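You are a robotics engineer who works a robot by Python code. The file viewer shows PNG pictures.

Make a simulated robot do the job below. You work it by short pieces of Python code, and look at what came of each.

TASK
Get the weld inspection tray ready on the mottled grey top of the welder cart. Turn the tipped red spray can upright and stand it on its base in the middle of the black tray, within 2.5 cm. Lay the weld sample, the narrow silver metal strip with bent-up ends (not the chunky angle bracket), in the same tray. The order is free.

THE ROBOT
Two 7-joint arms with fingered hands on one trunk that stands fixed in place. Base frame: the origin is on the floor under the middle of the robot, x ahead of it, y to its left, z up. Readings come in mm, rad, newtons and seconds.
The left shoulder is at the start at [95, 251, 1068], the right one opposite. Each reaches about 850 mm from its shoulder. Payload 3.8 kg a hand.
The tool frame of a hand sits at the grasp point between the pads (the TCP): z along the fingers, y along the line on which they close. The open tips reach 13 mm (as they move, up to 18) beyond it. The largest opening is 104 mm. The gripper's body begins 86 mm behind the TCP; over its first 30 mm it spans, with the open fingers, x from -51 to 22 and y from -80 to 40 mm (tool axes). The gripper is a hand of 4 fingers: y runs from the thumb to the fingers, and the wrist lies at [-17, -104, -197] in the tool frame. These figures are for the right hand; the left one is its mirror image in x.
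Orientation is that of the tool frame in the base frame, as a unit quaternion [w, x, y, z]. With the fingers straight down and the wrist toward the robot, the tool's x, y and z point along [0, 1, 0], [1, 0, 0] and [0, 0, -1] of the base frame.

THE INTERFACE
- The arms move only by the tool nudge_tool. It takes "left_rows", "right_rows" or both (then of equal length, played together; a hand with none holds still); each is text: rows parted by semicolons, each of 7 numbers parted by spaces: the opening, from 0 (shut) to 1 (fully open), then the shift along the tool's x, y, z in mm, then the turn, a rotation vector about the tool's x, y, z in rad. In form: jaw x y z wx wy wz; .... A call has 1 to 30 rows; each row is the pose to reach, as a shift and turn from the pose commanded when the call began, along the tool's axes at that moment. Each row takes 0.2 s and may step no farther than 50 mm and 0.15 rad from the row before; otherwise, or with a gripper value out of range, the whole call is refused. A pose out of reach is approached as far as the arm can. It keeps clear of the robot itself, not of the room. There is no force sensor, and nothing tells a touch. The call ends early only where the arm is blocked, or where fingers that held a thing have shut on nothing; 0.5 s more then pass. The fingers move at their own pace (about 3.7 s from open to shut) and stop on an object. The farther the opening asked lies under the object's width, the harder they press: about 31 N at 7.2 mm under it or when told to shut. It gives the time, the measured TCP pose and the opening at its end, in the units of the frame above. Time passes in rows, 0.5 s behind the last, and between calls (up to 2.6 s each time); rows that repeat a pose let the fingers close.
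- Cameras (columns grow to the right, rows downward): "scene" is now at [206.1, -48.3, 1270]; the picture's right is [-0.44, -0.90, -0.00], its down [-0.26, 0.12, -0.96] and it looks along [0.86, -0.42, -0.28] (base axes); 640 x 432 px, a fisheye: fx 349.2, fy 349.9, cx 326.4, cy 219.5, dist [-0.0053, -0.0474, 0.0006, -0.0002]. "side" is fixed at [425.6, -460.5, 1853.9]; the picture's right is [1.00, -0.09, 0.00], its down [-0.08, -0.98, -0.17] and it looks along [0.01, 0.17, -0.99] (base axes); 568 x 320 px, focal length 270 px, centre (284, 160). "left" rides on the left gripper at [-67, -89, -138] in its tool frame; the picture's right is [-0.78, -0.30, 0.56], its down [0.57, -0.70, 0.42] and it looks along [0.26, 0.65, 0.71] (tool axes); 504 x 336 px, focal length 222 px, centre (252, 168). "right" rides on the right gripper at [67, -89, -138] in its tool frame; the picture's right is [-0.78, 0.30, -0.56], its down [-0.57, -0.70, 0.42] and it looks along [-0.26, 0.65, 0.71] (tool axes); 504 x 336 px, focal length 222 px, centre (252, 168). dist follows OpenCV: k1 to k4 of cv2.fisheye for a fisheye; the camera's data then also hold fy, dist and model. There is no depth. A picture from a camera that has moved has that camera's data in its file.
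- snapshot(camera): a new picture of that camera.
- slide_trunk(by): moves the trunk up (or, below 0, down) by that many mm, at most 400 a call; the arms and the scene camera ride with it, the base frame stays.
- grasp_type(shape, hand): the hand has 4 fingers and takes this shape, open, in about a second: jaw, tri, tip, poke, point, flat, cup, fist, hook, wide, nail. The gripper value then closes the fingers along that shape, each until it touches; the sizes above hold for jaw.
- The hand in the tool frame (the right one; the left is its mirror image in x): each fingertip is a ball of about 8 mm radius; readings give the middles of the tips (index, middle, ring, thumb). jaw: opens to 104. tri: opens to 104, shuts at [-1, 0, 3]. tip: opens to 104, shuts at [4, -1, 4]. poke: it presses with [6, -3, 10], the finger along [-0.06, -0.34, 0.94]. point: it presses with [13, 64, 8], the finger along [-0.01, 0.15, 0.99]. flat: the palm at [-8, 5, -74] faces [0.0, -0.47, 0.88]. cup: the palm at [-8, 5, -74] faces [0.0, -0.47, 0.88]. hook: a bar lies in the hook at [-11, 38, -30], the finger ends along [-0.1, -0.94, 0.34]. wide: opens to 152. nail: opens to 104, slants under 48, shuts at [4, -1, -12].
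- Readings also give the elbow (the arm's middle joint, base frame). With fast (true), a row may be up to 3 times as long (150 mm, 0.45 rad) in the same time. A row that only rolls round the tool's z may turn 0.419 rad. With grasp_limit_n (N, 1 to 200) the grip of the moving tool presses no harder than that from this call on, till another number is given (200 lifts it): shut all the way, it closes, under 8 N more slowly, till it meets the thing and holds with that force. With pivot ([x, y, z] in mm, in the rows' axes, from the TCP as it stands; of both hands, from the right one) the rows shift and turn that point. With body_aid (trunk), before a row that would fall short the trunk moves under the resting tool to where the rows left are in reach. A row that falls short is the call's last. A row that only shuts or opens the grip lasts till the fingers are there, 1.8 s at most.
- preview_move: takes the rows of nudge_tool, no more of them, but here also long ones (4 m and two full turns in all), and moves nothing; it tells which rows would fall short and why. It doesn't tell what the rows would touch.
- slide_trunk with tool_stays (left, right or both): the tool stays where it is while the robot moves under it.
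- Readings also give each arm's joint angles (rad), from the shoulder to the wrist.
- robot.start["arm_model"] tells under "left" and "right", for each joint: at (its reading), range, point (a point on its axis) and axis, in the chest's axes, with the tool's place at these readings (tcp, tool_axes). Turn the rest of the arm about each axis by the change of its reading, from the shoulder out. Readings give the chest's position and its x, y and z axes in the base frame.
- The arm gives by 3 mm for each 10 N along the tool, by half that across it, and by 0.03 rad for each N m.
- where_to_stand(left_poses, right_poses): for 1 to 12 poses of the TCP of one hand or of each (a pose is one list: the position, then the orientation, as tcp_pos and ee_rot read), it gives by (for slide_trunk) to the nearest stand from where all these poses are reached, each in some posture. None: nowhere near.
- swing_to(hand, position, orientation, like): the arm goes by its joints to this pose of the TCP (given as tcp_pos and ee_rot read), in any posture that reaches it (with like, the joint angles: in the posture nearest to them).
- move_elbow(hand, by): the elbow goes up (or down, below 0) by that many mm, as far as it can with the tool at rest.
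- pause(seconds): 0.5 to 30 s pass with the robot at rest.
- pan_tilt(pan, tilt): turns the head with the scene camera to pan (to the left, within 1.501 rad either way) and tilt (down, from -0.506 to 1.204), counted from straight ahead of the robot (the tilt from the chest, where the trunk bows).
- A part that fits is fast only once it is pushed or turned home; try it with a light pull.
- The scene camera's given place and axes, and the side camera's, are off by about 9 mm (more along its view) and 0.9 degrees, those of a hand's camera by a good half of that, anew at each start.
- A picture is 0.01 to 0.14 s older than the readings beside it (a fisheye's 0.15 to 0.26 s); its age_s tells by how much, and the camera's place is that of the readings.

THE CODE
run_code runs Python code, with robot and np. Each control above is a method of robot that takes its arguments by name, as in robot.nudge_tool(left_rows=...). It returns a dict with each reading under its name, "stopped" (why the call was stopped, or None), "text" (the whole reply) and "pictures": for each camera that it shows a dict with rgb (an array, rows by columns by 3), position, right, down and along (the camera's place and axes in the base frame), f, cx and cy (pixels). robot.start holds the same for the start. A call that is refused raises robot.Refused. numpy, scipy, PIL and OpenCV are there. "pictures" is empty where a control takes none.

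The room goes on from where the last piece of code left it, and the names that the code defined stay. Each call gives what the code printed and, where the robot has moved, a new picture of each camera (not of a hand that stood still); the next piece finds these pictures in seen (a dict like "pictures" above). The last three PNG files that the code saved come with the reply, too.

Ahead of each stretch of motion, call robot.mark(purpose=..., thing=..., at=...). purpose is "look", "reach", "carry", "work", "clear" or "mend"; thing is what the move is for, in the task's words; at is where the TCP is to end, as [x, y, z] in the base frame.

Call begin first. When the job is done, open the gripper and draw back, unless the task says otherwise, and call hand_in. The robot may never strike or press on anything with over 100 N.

Request:
begin()

```text
The code runs in /workdir/runs/start0.
time_s: 0.0
left_tcp_pos: [364.7, -26.8, 1106.0]
left_ee_rot: [0.0, 0.707, 0.707, 0.0]
left_finger_gap: 103.9
left_shape: jaw
left_fingertips: [[-12.2, 58.8, 2.6], [11.2, 59.6, 4.2], [35.4, 60.5, 0.1], [-0.6, -60.6, 1.2]]
left_joint angles: [2.267, 0.105, -1.136, 2.0, 1.602, -2.012, 1.869]
left_elbow: [374.8, 257.8, 1228.5]
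right_tcp_pos: [341.6, -490.0, 1052.2]
right_ee_rot: [-0.001, 0.707, 0.707, 0.0]
right_finger_gap: 103.5
right_shape: jaw
right_fingertips: [[11.1, 59.4, 2.6], [-11.6, 59.6, 2.9], [-35.8, 58.7, 0.2], [0.0, -60.3, 1.5]]
right_joint angles: [-0.009, 1.264, 1.234, 2.169, 1.599, -1.972, 0.33]
right_elbow: [88.7, -564.1, 995.1]
trunk travel left (down, up): [-222.0, 535.0]
chest position: [79.5, -1.5, 1069.4]
chest axes: [[0.9791, -0.0001, -0.2036], [0.0004, 1.0, 0.0016], [0.2036, -0.0017, 0.9791]]
head pan, tilt: [-0.452, 0.284]
at 0 s; pictures: scene, right, left, side
```

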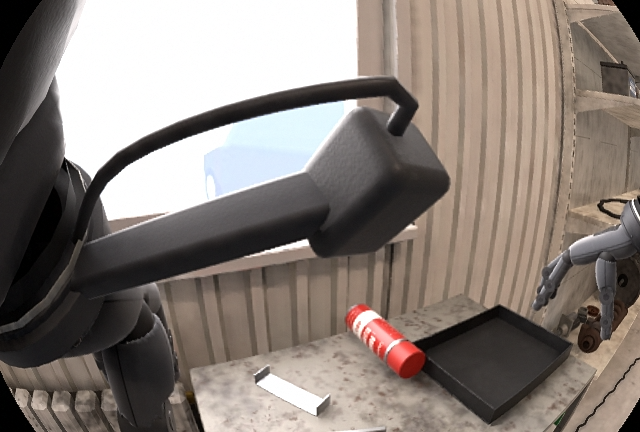

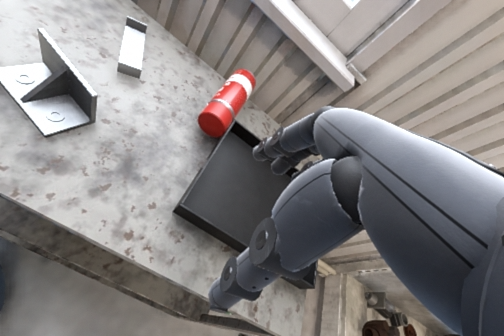

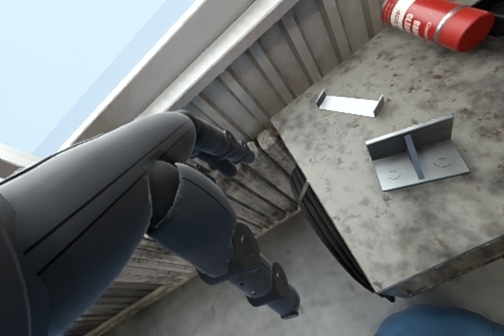

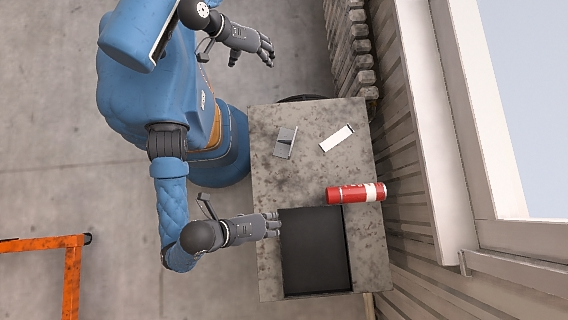

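```python
from PIL import Image
import cv2, json
S=robot.start
print([k for k in S.keys()])
for k,p in S['pictures'].items():
    print(k,{kk:(v if kk!='rgb' else v.shape) for kk,v in p.items()})
print(S['arm_model'])
def up(p,box,s,name):
    im=Image.fromarray(p['rgb']).crop(box); im=im.resize((im.width*s,im.height*s),Image.BICUBIC); im.save(name)
P0=S['pictures']
up(P0['side'],(230,80,410,310),5,'a.png')
up(P0['scene'],(180,270,620,432),3,'b.png')
up(P0['right'],(0,0,340,336),3,'c.png')
```

```text
['stopped', 'text', 'time_s', 'left_tcp_pos', 'left_ee_rot', 'left_finger_gap', 'left_shape', 'left_fingertips', 'left_joint angles', 'left_elbow', 'right_tcp_pos', 'right_ee_rot', 'right_finger_gap', 'right_shape', 'right_fingertips', 'right_joint angles', 'right_elbow', 'trunk travel left (down, up)', 'chest position', 'chest axes', 'head pan, tilt', 'pictures', 'arm_model']
scene {'position': array([ 206.1,  -48.3, 1270. ]), 'right': array([-4.377e-01, -8.991e-01, -1.000e-04]), 'down': array([-0.2554,  0.1244, -0.9588]), 'along': array([ 0.8621, -0.4197, -0.2841]), 'f': 349.2, 'cx': 326.4, 'cy': 219.5, 'fy': 349.9, 'dist': array([-0.0053, -0.0474,  0.0006, -0.0002]), 'model': 'fisheye', 'age_s': 0.205, 'rgb': (432, 640, 3)}
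right {'position': array([ 252.4, -424.4, 1190. ]), 'right': array([ 0.2977, -0.7757,  0.5563]), 'down': array([-0.7015, -0.5731, -0.4237]), 'along': array([ 0.6475, -0.2642, -0.7148]), 'f': 221.9, 'cx': 252.0, 'cy': 168.0, 'age_s': 0.026, 'rgb': (336, 504, 3)}
left {'position': array([ 275.6,  -94.5, 1243.8]), 'right': array([-0.2974, -0.776 , -0.5563]), 'down': array([-0.7017,  0.5727, -0.4238]), 'along': array([ 0.6474,  0.2642, -0.7149]), 'f': 221.9, 'cx': 252.0, 'cy': 168.0, 'age_s': 0.047, 'rgb': (336, 504, 3)}
side {'position': array([ 425.6, -460.5, 1853.9]), 'right': array([ 0.9963, -0.0857,  0.    ]), 'down': array([-0.0845, -0.9819, -0.1695]), 'along': array([ 0.0145,  0.1689, -0.9855]), 'f': 269.5, 'cx': 284.0, 'cy': 160.0, 'age_s': 0.034, 'rgb': (320, 568, 3)}
{'left': {'at': [2.26753, 0.10507, -1.13691, 2.00085, 1.60239, -2.01271, 1.86977], 'range': [[-1.15192, 2.96706], [-0.40143, 2.56563], [-2.56563, 2.56563], [0.03491, 2.51327], [-2.86234, 2.86234], [-2.00713, 2.00713], [-3.00197, 3.00197]], 'point': [[16.5, 183.4, 0.1], [16.5, 252.4, 0.0], [90.1, 262.6, 61.9], [255.9, 259.8, 217.8], [226.6, 169.3, 247.6], [125.9, -5.5, 264.3], [167.4, -5.6, 228.1]], 'axis': [[-0.0003, -1.0, 0.0016], [-0.6441, 0.0014, 0.7649], [-0.7607, -0.1057, -0.6404], [0.6181, -0.4193, -0.665], [0.4974, 0.8636, -0.0823], [-0.628, 0.293, -0.7209], [-0.7537, 0.0015, 0.6572]], 'slides': [False, False, False, False, False, False, False], 'tcp': [268.7, -22.7, 93.6], 'tool_axes': [[0.0, 1.0, -0.0023], [0.9785, 0.0005, 0.2065], [0.2065, -0.0022, -0.9785]]}, 'right': {'at': [-0.0089, 1.26292, 1.23395, 2.16875, 1.59855, -1.97257, 0.33022], 'range': [[-1.15192, 2.96706], [-0.40143, 2.56563], [-2.56563, 2.56563], [0.03491, 2.51327], [-2.86234, 2.86234], [-2.00713, 2.00713], [-3.00197, 3.00197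]], 'point': [[16.4, -179.9, 0.7], [16.4, -248.9, 0.8], [16.2, -341.1, -28.4], [25.6, -564.7, -69.8], [57.7, -564.1, 24.6], [114.1, -503.1, 209.1], [155.5, -503.2, 172.9]], 'axis': [[-0.0003, -1.0, 0.0016], [-1.0, 0.0003, 0.0058], [-0.0021, -0.9535, -0.3015], [-0.942, -0.0993, 0.3206], [0.2785, 0.3015, 0.9119], [0.2132, -0.9452, 0.2473], [0.753, -0.0023, -0.658]], 'slides': [False, False, False, False, False, False, False], 'tcp': [256.6, -486.9, 38.2], 'tool_axes': [[0.0001, 1.0, -0.0034], [0.9787, 0.0005, 0.2053], [0.2053, -0.0033, -0.9787]]}}
at 0 s; pictures: a.png, b.png, c.png
```

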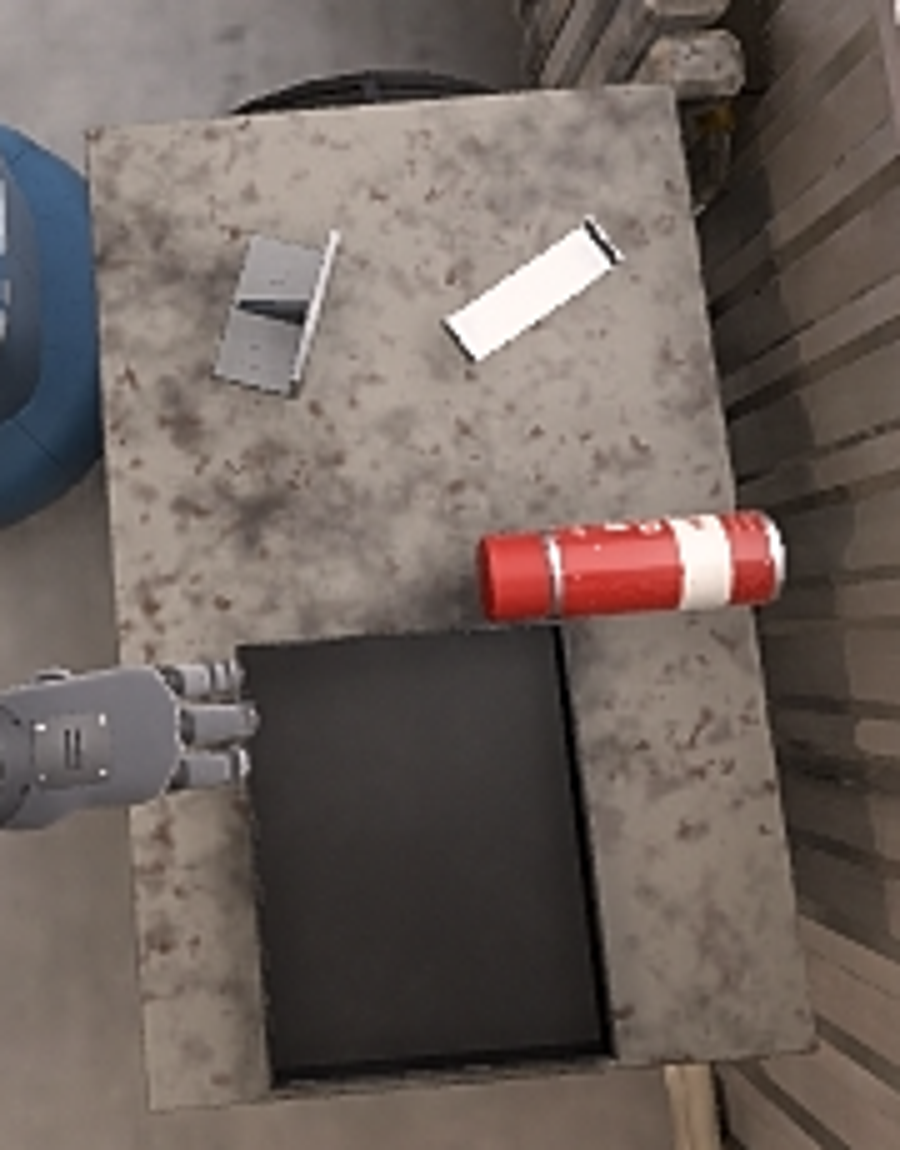

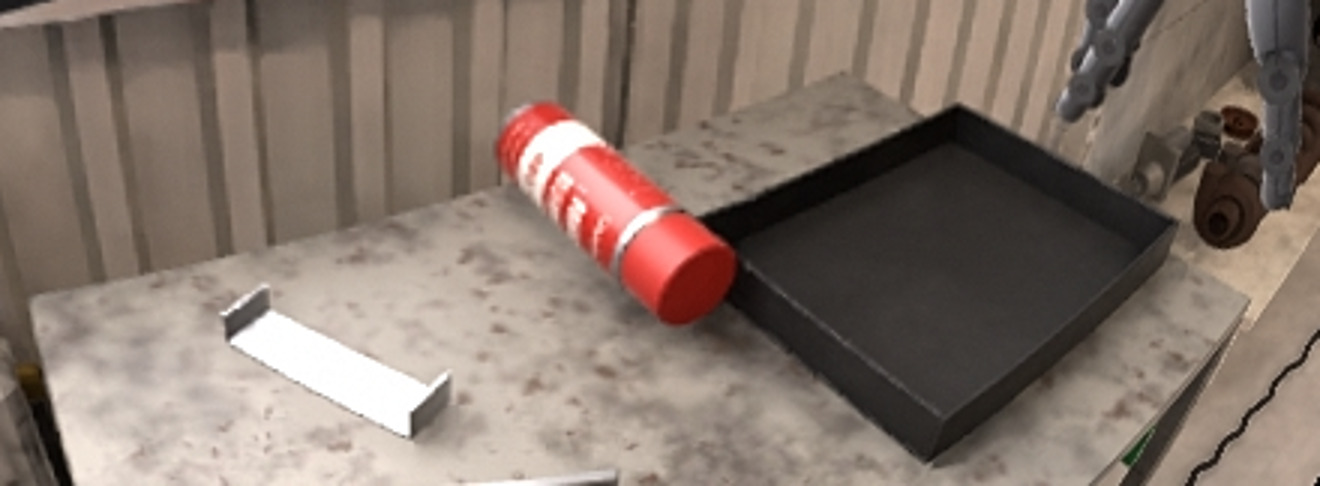

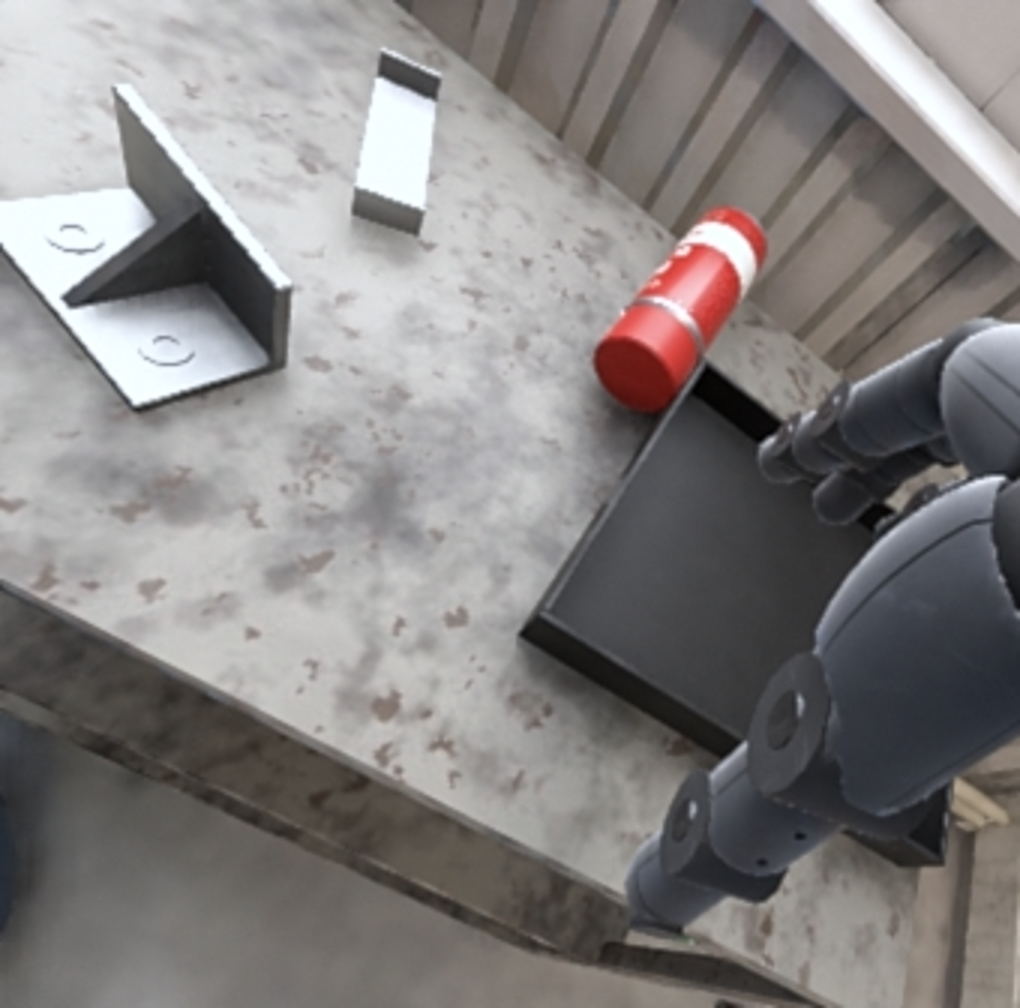

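```python
up(P0['left'],(250,0,504,320),4,'a.png')
def ray(p,u,v):
    if p.get('model')=='fisheye':
        K=np.array([[p['f'],0,p['cx']],[0,p['fy'],p['cy']],[0,0,1]])
        x,y=cv2.fisheye.undistortPoints(np.array([[[u,v]]],float),K,np.array(p['dist'],float))[0,0]
    else:
        x=(u-p['cx'])/p['f'];y=(v-p['cy'])/p['f']
    d=x*p['right']+y*p['down']+p['along']
    return np.array(p['position'],float),d/np.linalg.norm(d)
def proj(p,X):
    d=np.array(X,float)-p['position']
    c=np.array([d@p['right'],d@p['down'],d@p['along']])
    if p.get('model')=='fisheye':
        r=np.hypot(c[0],c[1]);th=np.arctan2(r,c[2]);k=p['dist']
        td=th*(1+k[0]*th**2+k[1]*th**4+k[2]*th**6+k[3]*th**8)
        return np.array([p['cx']+p['f']*td*c[0]/r,p['cy']+p['fy']*td*c[1]/r])
    return np.array([p['cx']+p['f']*c[0]/c[2],p['cy']+p['f']*c[1]/c[2]])
def tri(obs):
    A=np.zeros((3,3));b=np.zeros(3)
    for p,u,v in obs:
        o,d=ray(p,u,v);M=np.eye(3)-np.outer(d,d);A+=M;b+=M@o
    X=np.linalg.solve(A,b)
    return X,[np.round(proj(p,X)-[u,v],1) for p,u,v in obs]
def onz(p,u,v,z):
    o,d=ray(p,u,v);return o+d*(z-o[2])/d[2]
sd=lambda x,y:(P0['side'],230+x/5,80+y/5)
sc=lambda x,y:(P0['scene'],180+x/3,270+y/3)
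rt=lambda x,y:(P0['right'],x/3,y/3)
pts={'tray top near-left':[sd(238,647),sc(945,420),rt(542,612)],
'tray top far-left':[sd(560,625),sc(700,217),rt(704,360)],
'tray top far-right':[sd(612,1058),sc(958,103)],
'tray top near-right':[sd(272,1090),sc(1178,222)],
'cart far-left':[sd(672,86),sc(30,298)],
'cart far-right':[sd(817,1050),sc(843,70)],
'cart near-right':[sd(149,1110),sc(1250,297)],
'strip top far L':[sd(590,217),sc(220,314),rt(383,49)],
'strip top far R':[sd(622,260),sc(266,285),rt(441,75)],
'strip top near L':[sd(443,322),sc(411,405),rt(356,187)],
'strip top near R':[sd(475,362),sc(451,372),rt(422,210)],
'cap centre':[sd(483,578),sc(697,285),rt(634,375)],
}
for k,o in pts.items():
    X,e=tri(o);print(k,X.round(1),e)
```

```text
tray top near-left [ 406.7 -465.5  831. ] [array([ 1.5, -1.3]), array([ 1. , -2.6]), array([-2.3,  4.7])]
tray top far-left [ 645.7 -467.1  840.5] [array([ 1.2, -2. ]), array([ 2. , -3.1]), array([-1.7,  3.6])]
tray top far-right [ 649.7 -777.6  823.2] [array([ 1.5, -1.2]), array([2.4, 0.5])]
tray top near-right [ 403.5 -780.   823.1] [array([ 1.1, -0.6]), array([1.5, 0.2])]
cart far-left [806.1 -29.  779.8] [array([ 0.7, -2.1]), array([3.9, 1.6])]
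cart far-right [ 811.5 -799.3  778.7] [array([ 1.2, -1.1]), array([1.8, 0.5])]
cart near-right [ 310.5 -798.4  784.2] [array([ 1. , -0.5]), array([1.3, 0.2])]
strip top far L [ 712.3 -149.9  823.9] [array([ 1.1, -2.3]), array([ 4.1, -3.4]), array([-3.1,  3.6])]
strip top far R [ 731.8 -186.   823.9] [array([ 0.8, -2.6]), array([ 3.4, -3.9]), array([-2.2,  4.5])]
strip top near L [ 586.9 -224.4  825.6] [array([ 1.3, -2.6]), array([ 4.5, -2.4]), array([-1.7,  3.7])]
strip top near R [ 607.6 -257.8  822.8] [array([ 0.9, -2.6]), array([ 3.3, -3.3]), array([-1.4,  4.5])]
cap centre [ 595.6 -428.9  830.5] [array([ 1.6, -1.6]), array([ 2.8, -3.3]), array([-2.9,  3.3])]
at 0 s; pictures: a.png
```

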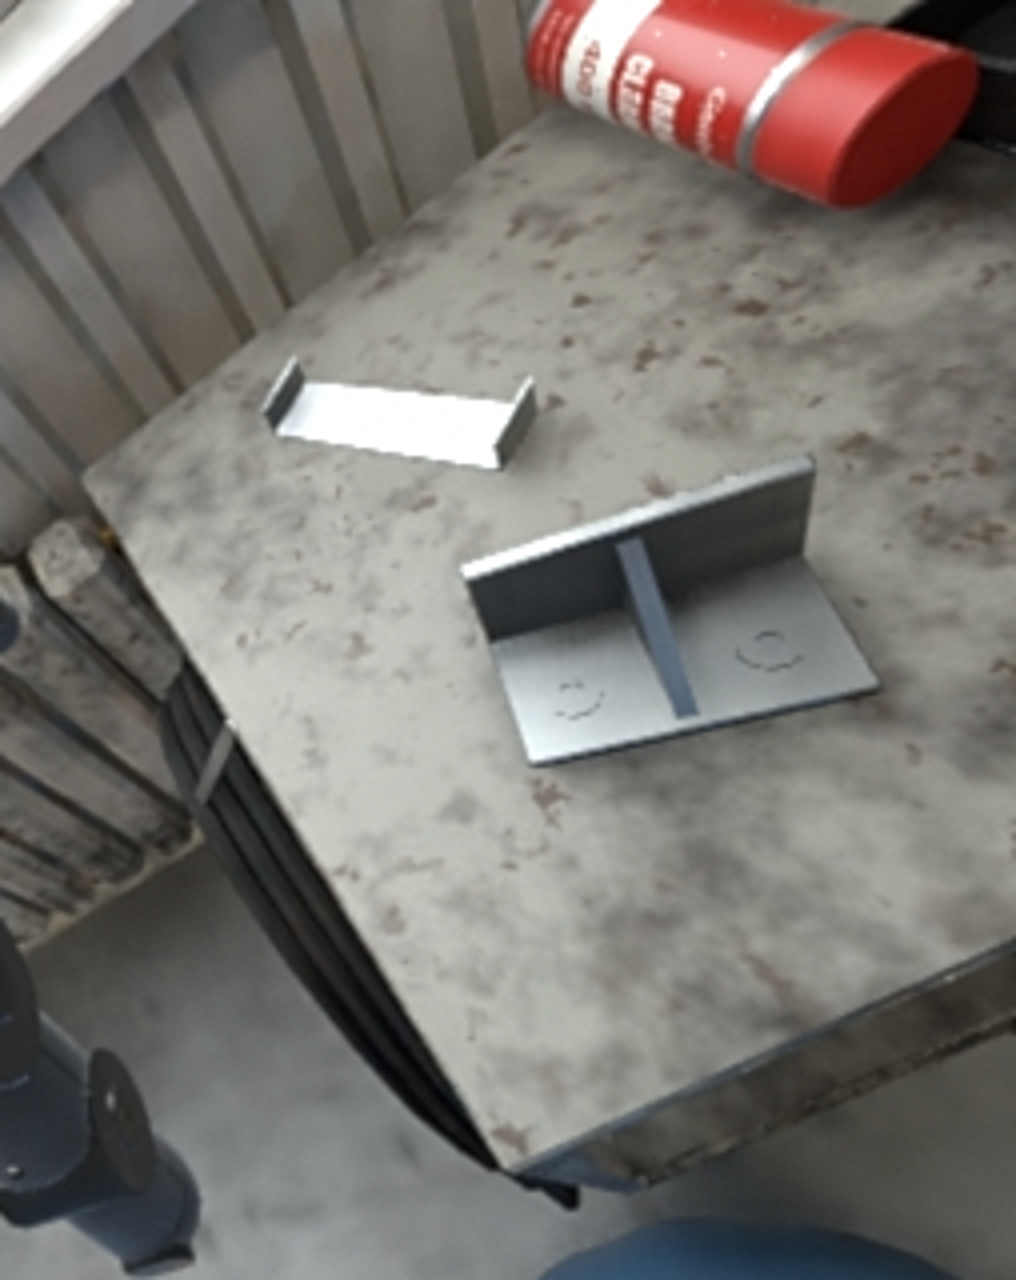

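```python
def projN(p,X):
    d=np.asarray(X,float)-p['position']
    c=np.stack([d@p['right'],d@p['down'],d@p['along']],-1)
    if p.get('model')=='fisheye':
        r=np.hypot(c[...,0],c[...,1])+1e-9;th=np.arctan2(r,c[...,2]);k=p['dist']
        td=th*(1+k[0]*th**2+k[1]*th**4+k[2]*th**6+k[3]*th**8)
        return np.stack([p['cx']+p['f']*td*c[...,0]/r,p['cy']+p['fy']*td*c[...,1]/r],-1)
    z=np.maximum(c[...,2],1e-3)
    return np.stack([p['cx']+p['f']*c[...,0]/z,p['cy']+p['f']*c[...,1]/z],-1)
RES=1.5
def rect(p,z,x0=280,x1=880,y0=20,y1=-840,res=RES):
    xs=np.arange(x0,x1,res);ys=np.arange(y0,y1,-res)
    X,Y=np.meshgrid(xs,ys);G=np.stack([X,Y,np.full_like(X,z)],-1)
    uv=projN(p,G).astype(np.float32)
    return cv2.remap(p['rgb'],uv[...,0]-.5,uv[...,1]-.5,cv2.INTER_CUBIC),uv
Rr={k:rect(P0[k],795) for k in P0}
Image.fromarray(np.hstack([Rr[k][0] for k in ['side','scene','right','left']])).save('a.png')
```

```text
at 0 s; pictures: a.png
```

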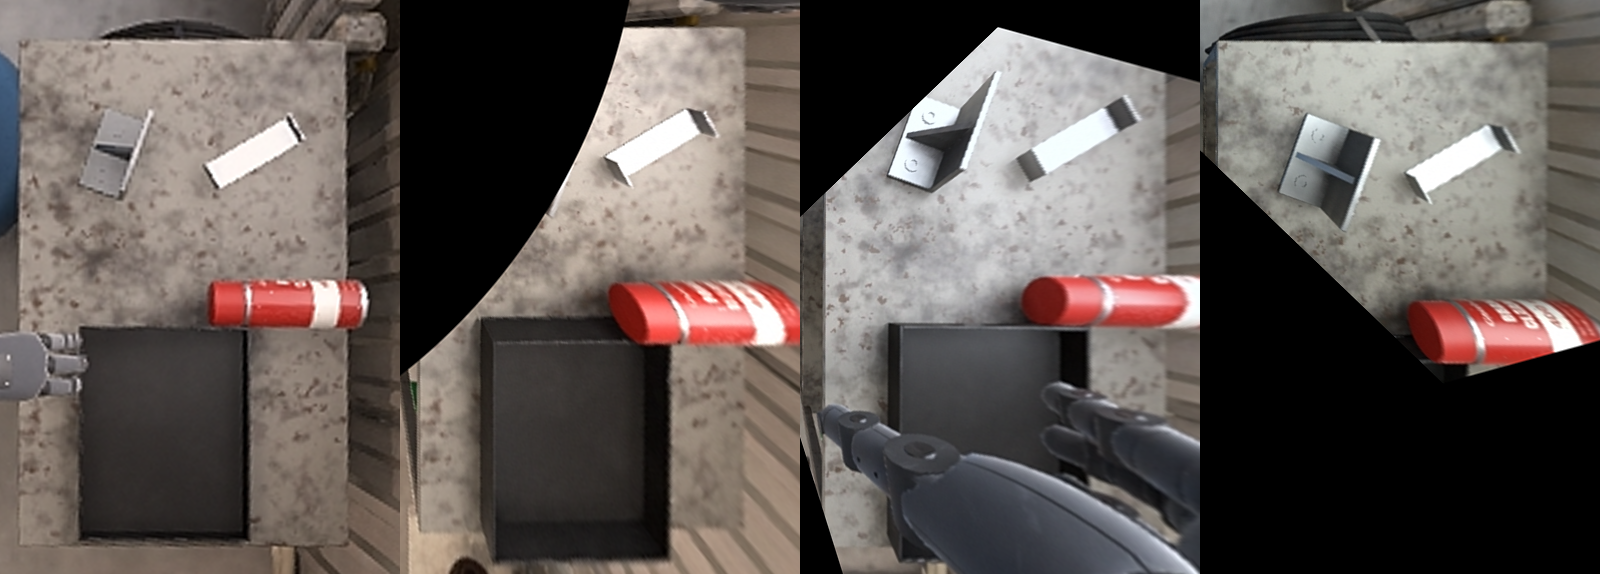

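```python
from scipy.optimize import least_squares
from scipy.spatial.transform import Rotation as Rot
def hp(im):
    g=im.astype(np.float32)
    g=g[...,1]*.6+g[...,2]*.4
    return cv2.GaussianBlur(g,(0,0),1.2)-cv2.GaussianBlur(g,(0,0),8)
def match(pa,pb,z,hw=17,sr=24,step=14,thr=0.72):
    a,uva=rect(pa,z);b,uvb=rect(pb,z);A=hp(a);B=hp(b);out=[]
    ok=lambda im:(im.sum(-1)>150)&(im.astype(int)[...,0]-im[...,1]<60)&(im.min(-1)<235)
    oa,ob=ok(a),ok(b)
    for r in range(45+hw,540-hw,step):
        for c in range(22+hw,345-hw,step):
            if not oa[r-hw:r+hw+1,c-hw:c+hw+1].all(): continue
            if 60-hw<r<235+hw and 80-hw<c<200+hw: continue
            if 95-hw<r<205+hw and 200-hw<c<340+hw: continue
            r0=max(r-hw-sr,0);c0=max(c-hw-sr,0)
            m=cv2.matchTemplate(B[r0:r+hw+sr+1,c0:c+hw+sr+1],A[r-hw:r+hw+1,c-hw:c+hw+1],cv2.TM_CCOEFF_NORMED)
            i,j=np.unravel_index(m.argmax(),m.shape)
            if m[i,j]<thr or i in(0,m.shape[0]-1) or j in(0,m.shape[1]-1): continue
            di=.5*(m[i-1,j]-m[i+1,j])/(m[i-1,j]-2*m[i,j]+m[i+1,j]);dj=.5*(m[i,j-1]-m[i,j+1])/(m[i,j-1]-2*m[i,j]+m[i,j+1])
            rb=r0+i+hw+di;cb=c0+j+hw+dj
            if not ob[int(rb)-hw:int(rb)+hw+1,int(cb)-hw:int(cb)+hw+1].all(): continue
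            out.append((uva[r,c].astype(float),projN(pb,[280+cb*RES,20-rb*RES,z]),(c,r,cb-c,rb-r,m[i,j])))
    return out
import itertools
names=['side','scene','right','left']
M={}
for a,b in itertools.combinations(names,2):
    M[a,b]=match(P0[a],P0[b],795);print(a,b,len(M[a,b]))
def corr(p,x):
    q=dict(p);Rm=np.stack([p['right'],p['down'],p['along']],1)
    R2=Rm@Rot.from_rotvec(x[3:6]).as_matrix()
    q['position']=p['position']+Rm@x[:3];q['right'],q['down'],q['along']=R2.T
    return q
def rayN(p,uv):
    uv=np.asarray(uv,float).reshape(-1,2)
    if p.get('model')=='fisheye':
        K=np.array([[p['f'],0,p['cx']],[0,p['fy'],p['cy']],[0,0,1]])
        xy=cv2.fisheye.undistortPoints(uv[None],K,np.array(p['dist'],float))[0]
    else: xy=(uv-[p['cx'],p['cy']])/p['f']
    return xy[:,:1]*p['right']+xy[:,1:]*p['down']+p['along']
def onzN(p,uv,z):
    d=rayN(p,uv);return p['position']+d*((z-p['position'][2])/d[:,2])[:,None]
sd=lambda x,y:('side',230+x/5,80+y/5)
sc=lambda x,y:('scene',180+x/3,270+y/3)
rt=lambda x,y:('right',x/3,y/3)
lf=lambda x,y:('left',250+x/4,y/4)
pts={'tray top near-left':[sd(238,647),sc(945,420),rt(542,612)],
'tray top far-left':[sd(560,625),sc(700,217),rt(704,360)],
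'tray top far-right':[sd(612,1058),sc(958,103)],
'tray top near-right':[sd(272,1090),sc(1178,222)],
'tray bot near-left':[sc(929,464),rt(520,636)],
'cart far-left':[sd(672,86),sc(30,298),lf(80,478)],
'cart near-left':[sd(85,131),lf(505,1172)],
'cart far-right':[sd(817,1050),sc(843,70)],
'cart near-right':[sd(149,1110),sc(1250,297)],
'strip top far L':[sd(590,217),sc(220,314),rt(383,49),lf(262,411)],
'strip top far R':[sd(622,260),sc(266,285),rt(441,75),lf(295,358)],
'strip top near L':[sd(443,322),sc(411,405),rt(356,187),lf(498,444)],
'strip top near R':[sd(475,362),sc(451,372),rt(422,210),lf(533,378)],
'br top L':[sd(335,232),rt(122,87),lf(463,571)],
'br top R':[sd(297,380),rt(284,285),lf(812,460)],
'br foot R':[sd(215,376),rt(136,406),lf(878,684)],
'cap centre':[sd(483,578),sc(697,285),rt(634,375),lf(905,128)],
}
def sig(k): return np.array([6,6,9,.011,.011,.011])*(1 if k in('side','scene') else .55)
def resid(x):
    C={k:corr(P0[k],x[6*i:6*i+6]) for i,k in enumerate(names)};z=x[24];r=[]
    for (a,b),m in M.items():
        if not m: continue
        X=onzN(C[a],[t[0] for t in m],z);Y=onzN(C[b],[t[1] for t in m],z)
        r.append(((X-Y)[:,:2]/2.).ravel())
    for k,o in pts.items():
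        X,_=tri([(C[c],u,v) for c,u,v in o])
        for c,u,v in o: r.append((projN(C[c],X)-[u,v])/.6)
        if k.startswith('cart') or 'bot' in k: r.append([(X[2]-z)/3])
    for i,k in enumerate(names): r.append(x[6*i:6*i+6]/sig(k))
    return np.concatenate(r)
x0=np.zeros(25);x0[24]=795
sol=least_squares(resid,x0,loss='soft_l1',f_scale=2,x_scale=np.r_[np.tile(sig('side'),4),5])
print(sol.x[:24].reshape(4,6).round(4),sol.x[24],np.std(sol.fun),np.sqrt(np.linalg.inv(sol.jac.T@sol.jac)[24,24]))
CE={k:sol.x[6*i:6*i+6] for i,k in enumerate(names)}
C0={k:corr(P0[k],CE[k]) for k in names}
for k,o in pts.items():
    X,e=tri([(C0[c],u,v) for c,u,v in o]);print(k,X.round(1),e)
Image.fromarray(np.hstack([rect(C0[k],sol.x[24])[0] for k in names])).save('a.png')
```

```text
side scene 91
side right 94
side left 58
scene right 40
scene left 39
right left 33
[[-2.58340e+00  3.78400e-01  2.07969e+01  8.50000e-03 -4.00000e-03
   1.50000e-03]
 [ 1.27289e+01 -4.77380e+00  9.43840e+00  1.01000e-02  8.80000e-03
  -1.70000e-03]
 [-1.34050e+00 -1.80010e+00 -2.93930e+00 -6.20000e-03 -8.30000e-03
  -2.30000e-03]
 [-4.62300e-01 -1.50700e-01  1.15450e+00  5.90000e-03 -5.20000e-03
  -5.30000e-03]] 824.397307855634 1.2070749032944221 6.240097027148243
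tray top near-left [ 396.5 -457.2  862.4] [array([ 0., -0.]), array([-0.1, -0.3]), array([-0.3,  0.5])]
tray top far-left [ 623.9 -460.5  866.7] [array([-0.2, -0.3]), array([-0.4,  0.4]), array([1. , 0.2])]
tray top far-right [ 625.4 -748.6  863.9] [array([ 0.3, -0.3]), array([0.5, 0.1])]
tray top near-right [ 395.2 -750.5  861.3] [array([ 0., -0.]), array([0.1, 0. ])]
tray bot near-left [ 394.6 -458.1  825.4] [array([-0.2, -0.3]), array([-0.2,  0.4])]
cart far-left [776.5 -47.  820.7] [array([ 0.1, -0.6]), array([-0.1,  0.3]), array([ 0.8, -0.4])]
cart near-left [308.1 -43.9 818. ] [array([ 0.2, -0.2]), array([0.9, 0.5])]
cart far-right [ 775.4 -768.1  825. ] [array([-0., -0.]), array([-0.,  0.])]
cart near-right [ 308.  -767.1  824.9] [array([ 0.1, -0. ]), array([0.1, 0. ])]
strip top far L [ 689.7 -160.1  848.6] [array([0.2, 0. ]), array([0.6, 0.2]), array([-0.4, -0.2]), array([-0.3, -0. ])]
strip top far R [ 708.2 -194.4  848.7] [array([-0.2, -0.3]), array([-0. , -0.4]), array([0.6, 0.7]), array([-0.1,  0.1])]
strip top near L [ 569.8 -230.1  850.4] [array([ 0.2, -0.5]), array([1. , 1.8]), array([ 0.4, -0.3]), array([ 0.1, -0.9])]
strip top near R [ 589.1 -262.4  849.4] [array([-0.1, -0.5]), array([0.3, 0.2]), array([1.1, 0.2]), array([0.2, 0.3])]
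br top L [ 491.9 -167.7  893.3] [array([ 0. , -0.2]), array([ 0.3, -0. ]), array([0.4, 0.1])]
br top R [ 453.3 -275.   892.5] [array([-0.3,  0.1]), array([0.4, 0. ]), array([-0.9, -0.1])]
br foot R [ 394.  -253.8  830.5] [array([-0.2, -0.1]), array([ 0.9, -0.1]), array([-0.2,  0.1])]
cap centre [ 576.  -424.3  858.8] [array([0.2, 0.1]), array([ 0.7, -0.2]), array([-0.2, -0.4]), array([-0.3,  0.8])]
at 0 s; pictures: a.png
```

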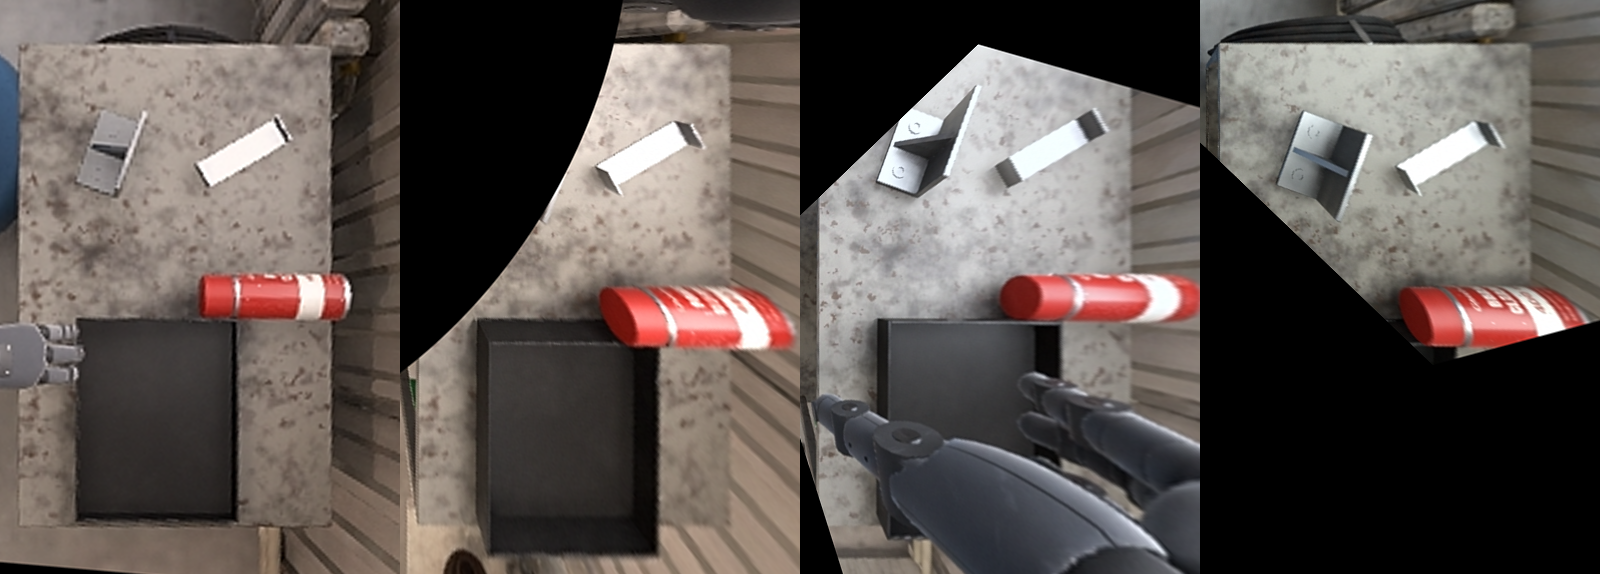

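```python
def resid(x):
    C={k:corr(P0[k],x[6*i:6*i+6]) for i,k in enumerate(names)};z=x[24];r=[]
    for (a,b),m in M.items():
        if not m: continue
        ua=np.array([t[0] for t in m]);ub=np.array([t[1] for t in m])
        Y=onzN(C[b],ub,z)
        r.append(((projN(C[a],Y)-ua)/(.6 if a=='side' else 1.)).ravel())
    for k,o in pts.items():
        X,_=tri([(C[c],u,v) for c,u,v in o])
        for c,u,v in o: r.append((projN(C[c],X)-[u,v])/.6)
        if k.startswith('cart') or 'bot' in k: r.append([(X[2]-z)/3])
    for i,k in enumerate(names): r.append(x[6*i:6*i+6]/sig(k))
    return np.concatenate(r)
sol=least_squares(resid,x0,loss='soft_l1',f_scale=1.5,x_scale=np.r_[np.tile(sig('side'),4),5])
np.set_printoptions(suppress=True,linewidth=160)
print(sol.x[:24].reshape(4,6).round(4),sol.x[24],np.std(sol.fun),np.sqrt(np.linalg.inv(sol.jac.T@sol.jac)[24,24]))
CE={k:sol.x[6*i:6*i+6] for i,k in enumerate(names)}
C0={k:corr(P0[k],CE[k]) for k in names}
for k,o in pts.items():
    X,e=tri([(C0[c],u,v) for c,u,v in o]);print(k,X.round(1),e)
def Rq(q): return Rot.from_quat([q[1],q[2],q[3],q[0]]).as_matrix()
def tips(S,h): return np.array(S[h+'_tcp_pos'])+np.array(S[h+'_fingertips'])@Rq(S[h+'_ee_rot']).T
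from PIL import ImageDraw
def ov(p,box,s,X,name=None,rad=8):
    im=Image.fromarray(p['rgb']).crop(box); im=im.resize((im.width*s,im.height*s),Image.BICUBIC)
    d=ImageDraw.Draw(im)
    for x in X:
        u,v=(projN(p,x)-box[:2])*s; r=max(rad*p['f']/np.linalg.norm(x-p['position'])*s,1)
        d.ellipse([u-r,v-r,u+r,v+r],outline=(0,255,0))
    if name: im.save(name)
    return im
T=np.vstack([tips(S,'left'),tips(S,'right')])
ov(C0['side'],(180,10,320,270),5,T,'a.png');ov(C0['scene'],(500,200,640,380),6,T,'b.png');ov(C0['right'],(180,100,380,330),5,T[4:],'c.png')
```

```text
[[-0.5789  1.0369  4.9127  0.0072 -0.0004  0.0018]
 [ 7.6533 -3.9448  6.5736  0.0108  0.0095 -0.0015]
 [ 0.7136  0.9997 -0.2704 -0.0064 -0.0074 -0.0013]
 [-3.0826  1.6967  3.4588  0.0063 -0.0071 -0.0053]] 812.4678350418449 1.2239202215644585 5.919490929035717
tray top near-left [ 401.  -462.2  851.6] [array([ 0.1, -0. ]), array([-0.1, -0.3]), array([-0.3,  0.5])]
tray top far-left [ 634.6 -465.9  856.1] [array([-0.2, -0.3]), array([-0.4,  0.4]), array([1. , 0.2])]
tray top far-right [ 636.1 -762.1  853. ] [array([ 0.4, -0.3]), array([0.6, 0.1])]
tray top near-right [ 399.4 -763.6  850.5] [array([ 0.1, -0. ]), array([0.1, 0. ])]
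tray bot near-left [ 399.1 -463.2  813.5] [array([-0.2, -0.3]), array([-0.2,  0.4])]
cart far-left [792.  -41.1 808.7] [array([ 0.1, -0.5]), array([-0.2,  0.3]), array([ 0.8, -0.4])]
cart near-left [310.6 -38.3 805.9] [array([ 0.2, -0.2]), array([0.7, 0.4])]
cart far-right [ 790.6 -782.6  813. ] [array([-0., -0.]), array([-0., -0.])]
cart near-right [ 309.9 -780.6  813. ] [array([ 0.1, -0. ]), array([0.1, 0. ])]
strip top far L [ 702.6 -157.3  837.4] [array([0.2, 0.1]), array([0.6, 0.2]), array([-0.5, -0.2]), array([-0.3,  0. ])]
strip top far R [ 721.6 -192.6  837.6] [array([-0.2, -0.3]), array([ 0. , -0.4]), array([0.5, 0.7]), array([-0.1,  0.1])]
strip top near L [ 579.2 -229.2  839.4] [array([ 0.3, -0.5]), array([1.1, 1.8]), array([ 0.4, -0.3]), array([ 0.1, -0.9])]
strip top near R [ 599.  -262.4  838.3] [array([-0.1, -0.5]), array([0.3, 0.1]), array([1.1, 0.2]), array([0.1, 0.3])]
br top L [ 499.  -165.3  883.7] [array([ 0. , -0.1]), array([ 0.3, -0. ]), array([0.4, 0.1])]
br top R [ 459.3 -275.3  882.8] [array([-0.3,  0.1]), array([0.3, 0. ]), array([-1. , -0.1])]
br foot R [ 398.6 -253.5  819.1] [array([-0.2, -0.1]), array([ 1. , -0.1]), array([-0.2,  0.2])]
cap centre [ 585.5 -428.6  847.8] [array([0.2, 0.1]), array([ 0.7, -0.2]), array([-0.2, -0.4]), array([-0.2,  0.8])]
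at 0 s; pictures: a.png, b.png, c.png
```

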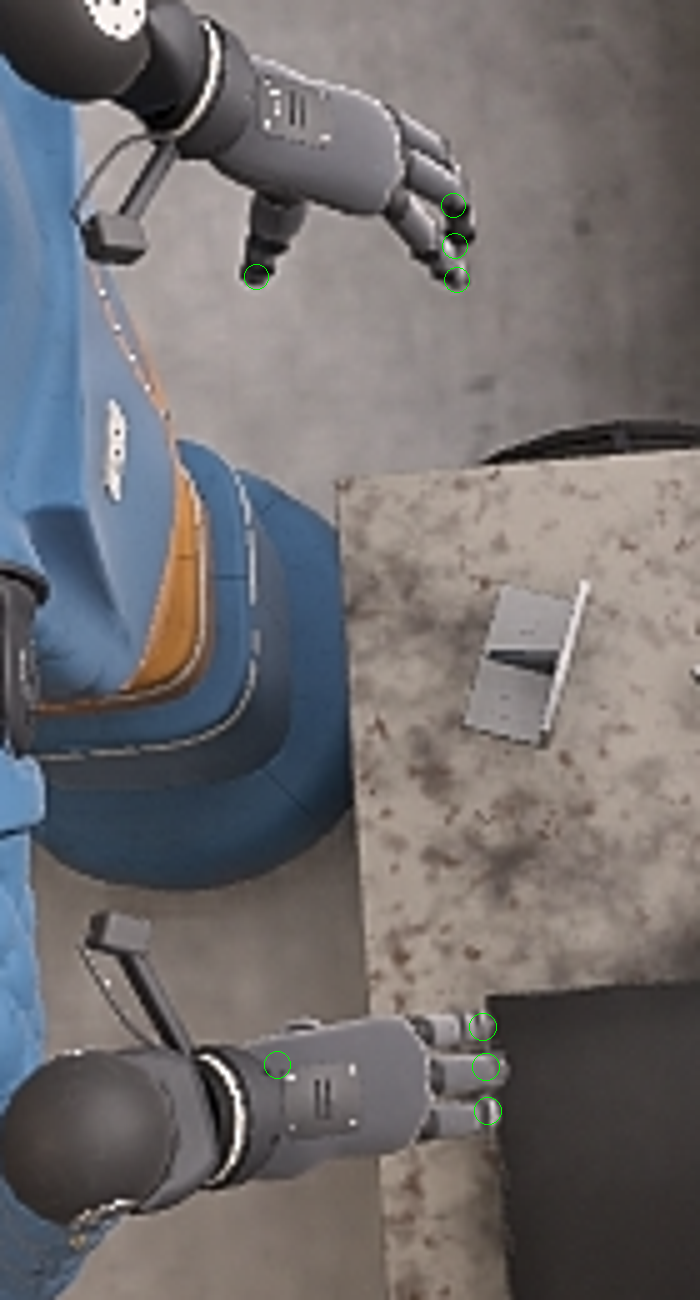

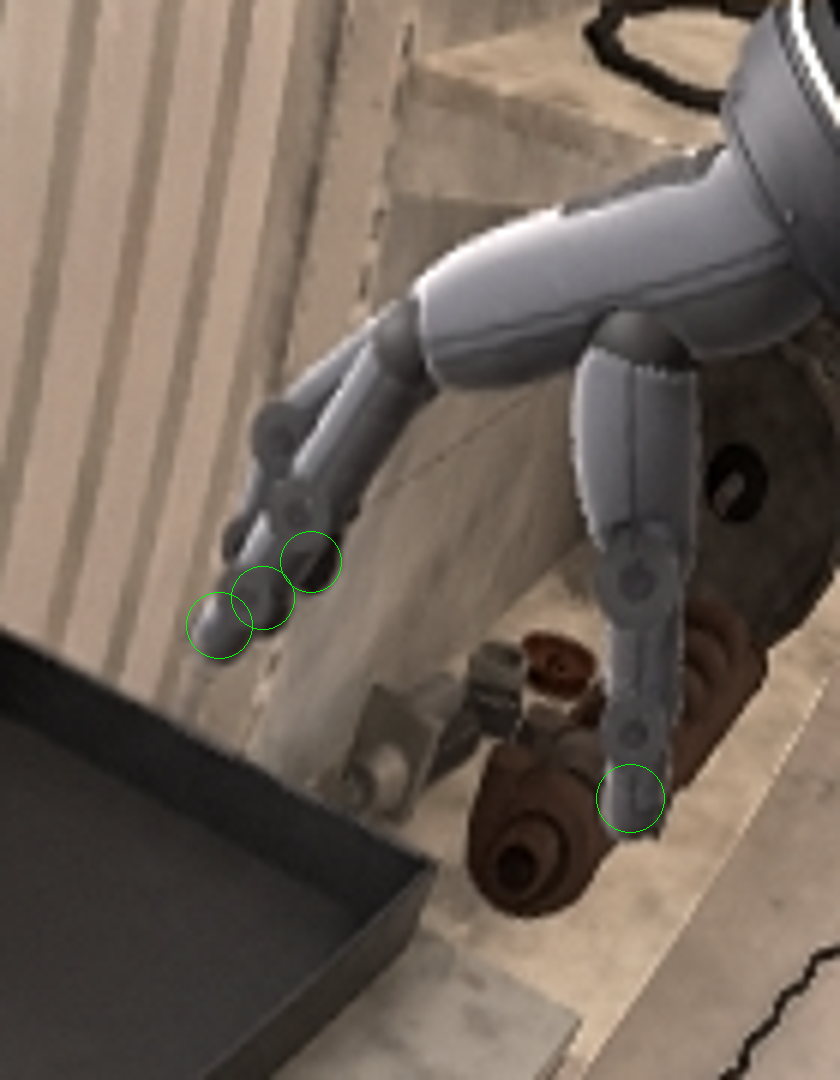

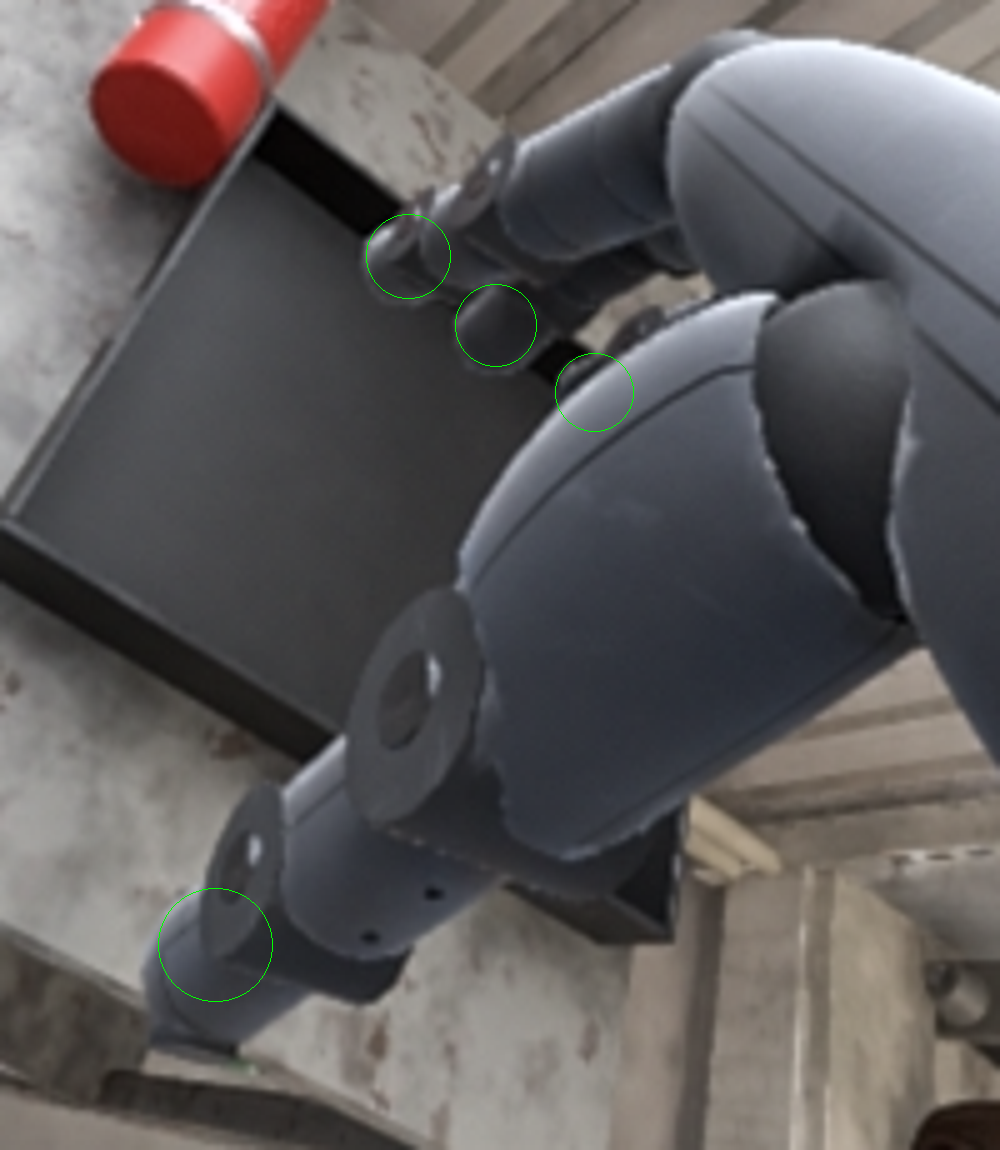

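```python
up(P0['scene'],(100,180,440,330),4,'a.png')
up(P0['right'],(230,0,430,150),5,'b.png')
up(P0['side'],(360,120,568,320),5,'c.png')
def quat(Rm):
    q=Rot.from_matrix(Rm).as_quat();return [q[3],q[0],q[1],q[2]]
def Rdown(yaw):
    a=np.radians(yaw);y=np.array([np.cos(a),np.sin(a),0]);z=np.array([0,0,-1.]);return np.stack([np.cross(y,z),y,z],1)
def rot(ax,deg): return Rot.from_rotvec(np.radians(deg)*np.array(ax,float)).as_matrix()
def pose(p,Rm): return [float(v) for v in list(p)+quat(Rm)]
tests={'strip120':pose([650,-210,815],Rdown(120)),'strip-60':pose([650,-210,815],Rdown(-60)),
'tray90':pose([518,-525,820],Rdown(90)),'tray-90':pose([518,-525,820],Rdown(-90))}
for t in (0,15,30,45): tests['can%d'%t]=pose([695,-427,840],rot([0,1,0],-t)@Rdown(90))
for k,v in tests.items():
    r=robot.where_to_stand(right_poses=[v]);print(k,r['text'] if isinstance(r,dict) else r)
```

```text
strip120 by: -200.0
strip-60 by: -100.0
tray90 by: -200.0
tray-90 by: 0.0
can0 by: None
can15 by: -200.0
can30 by: -200.0
can45 by: -200.0
at 0 s; pictures: scene, side, a.png, b.png, c.png
```

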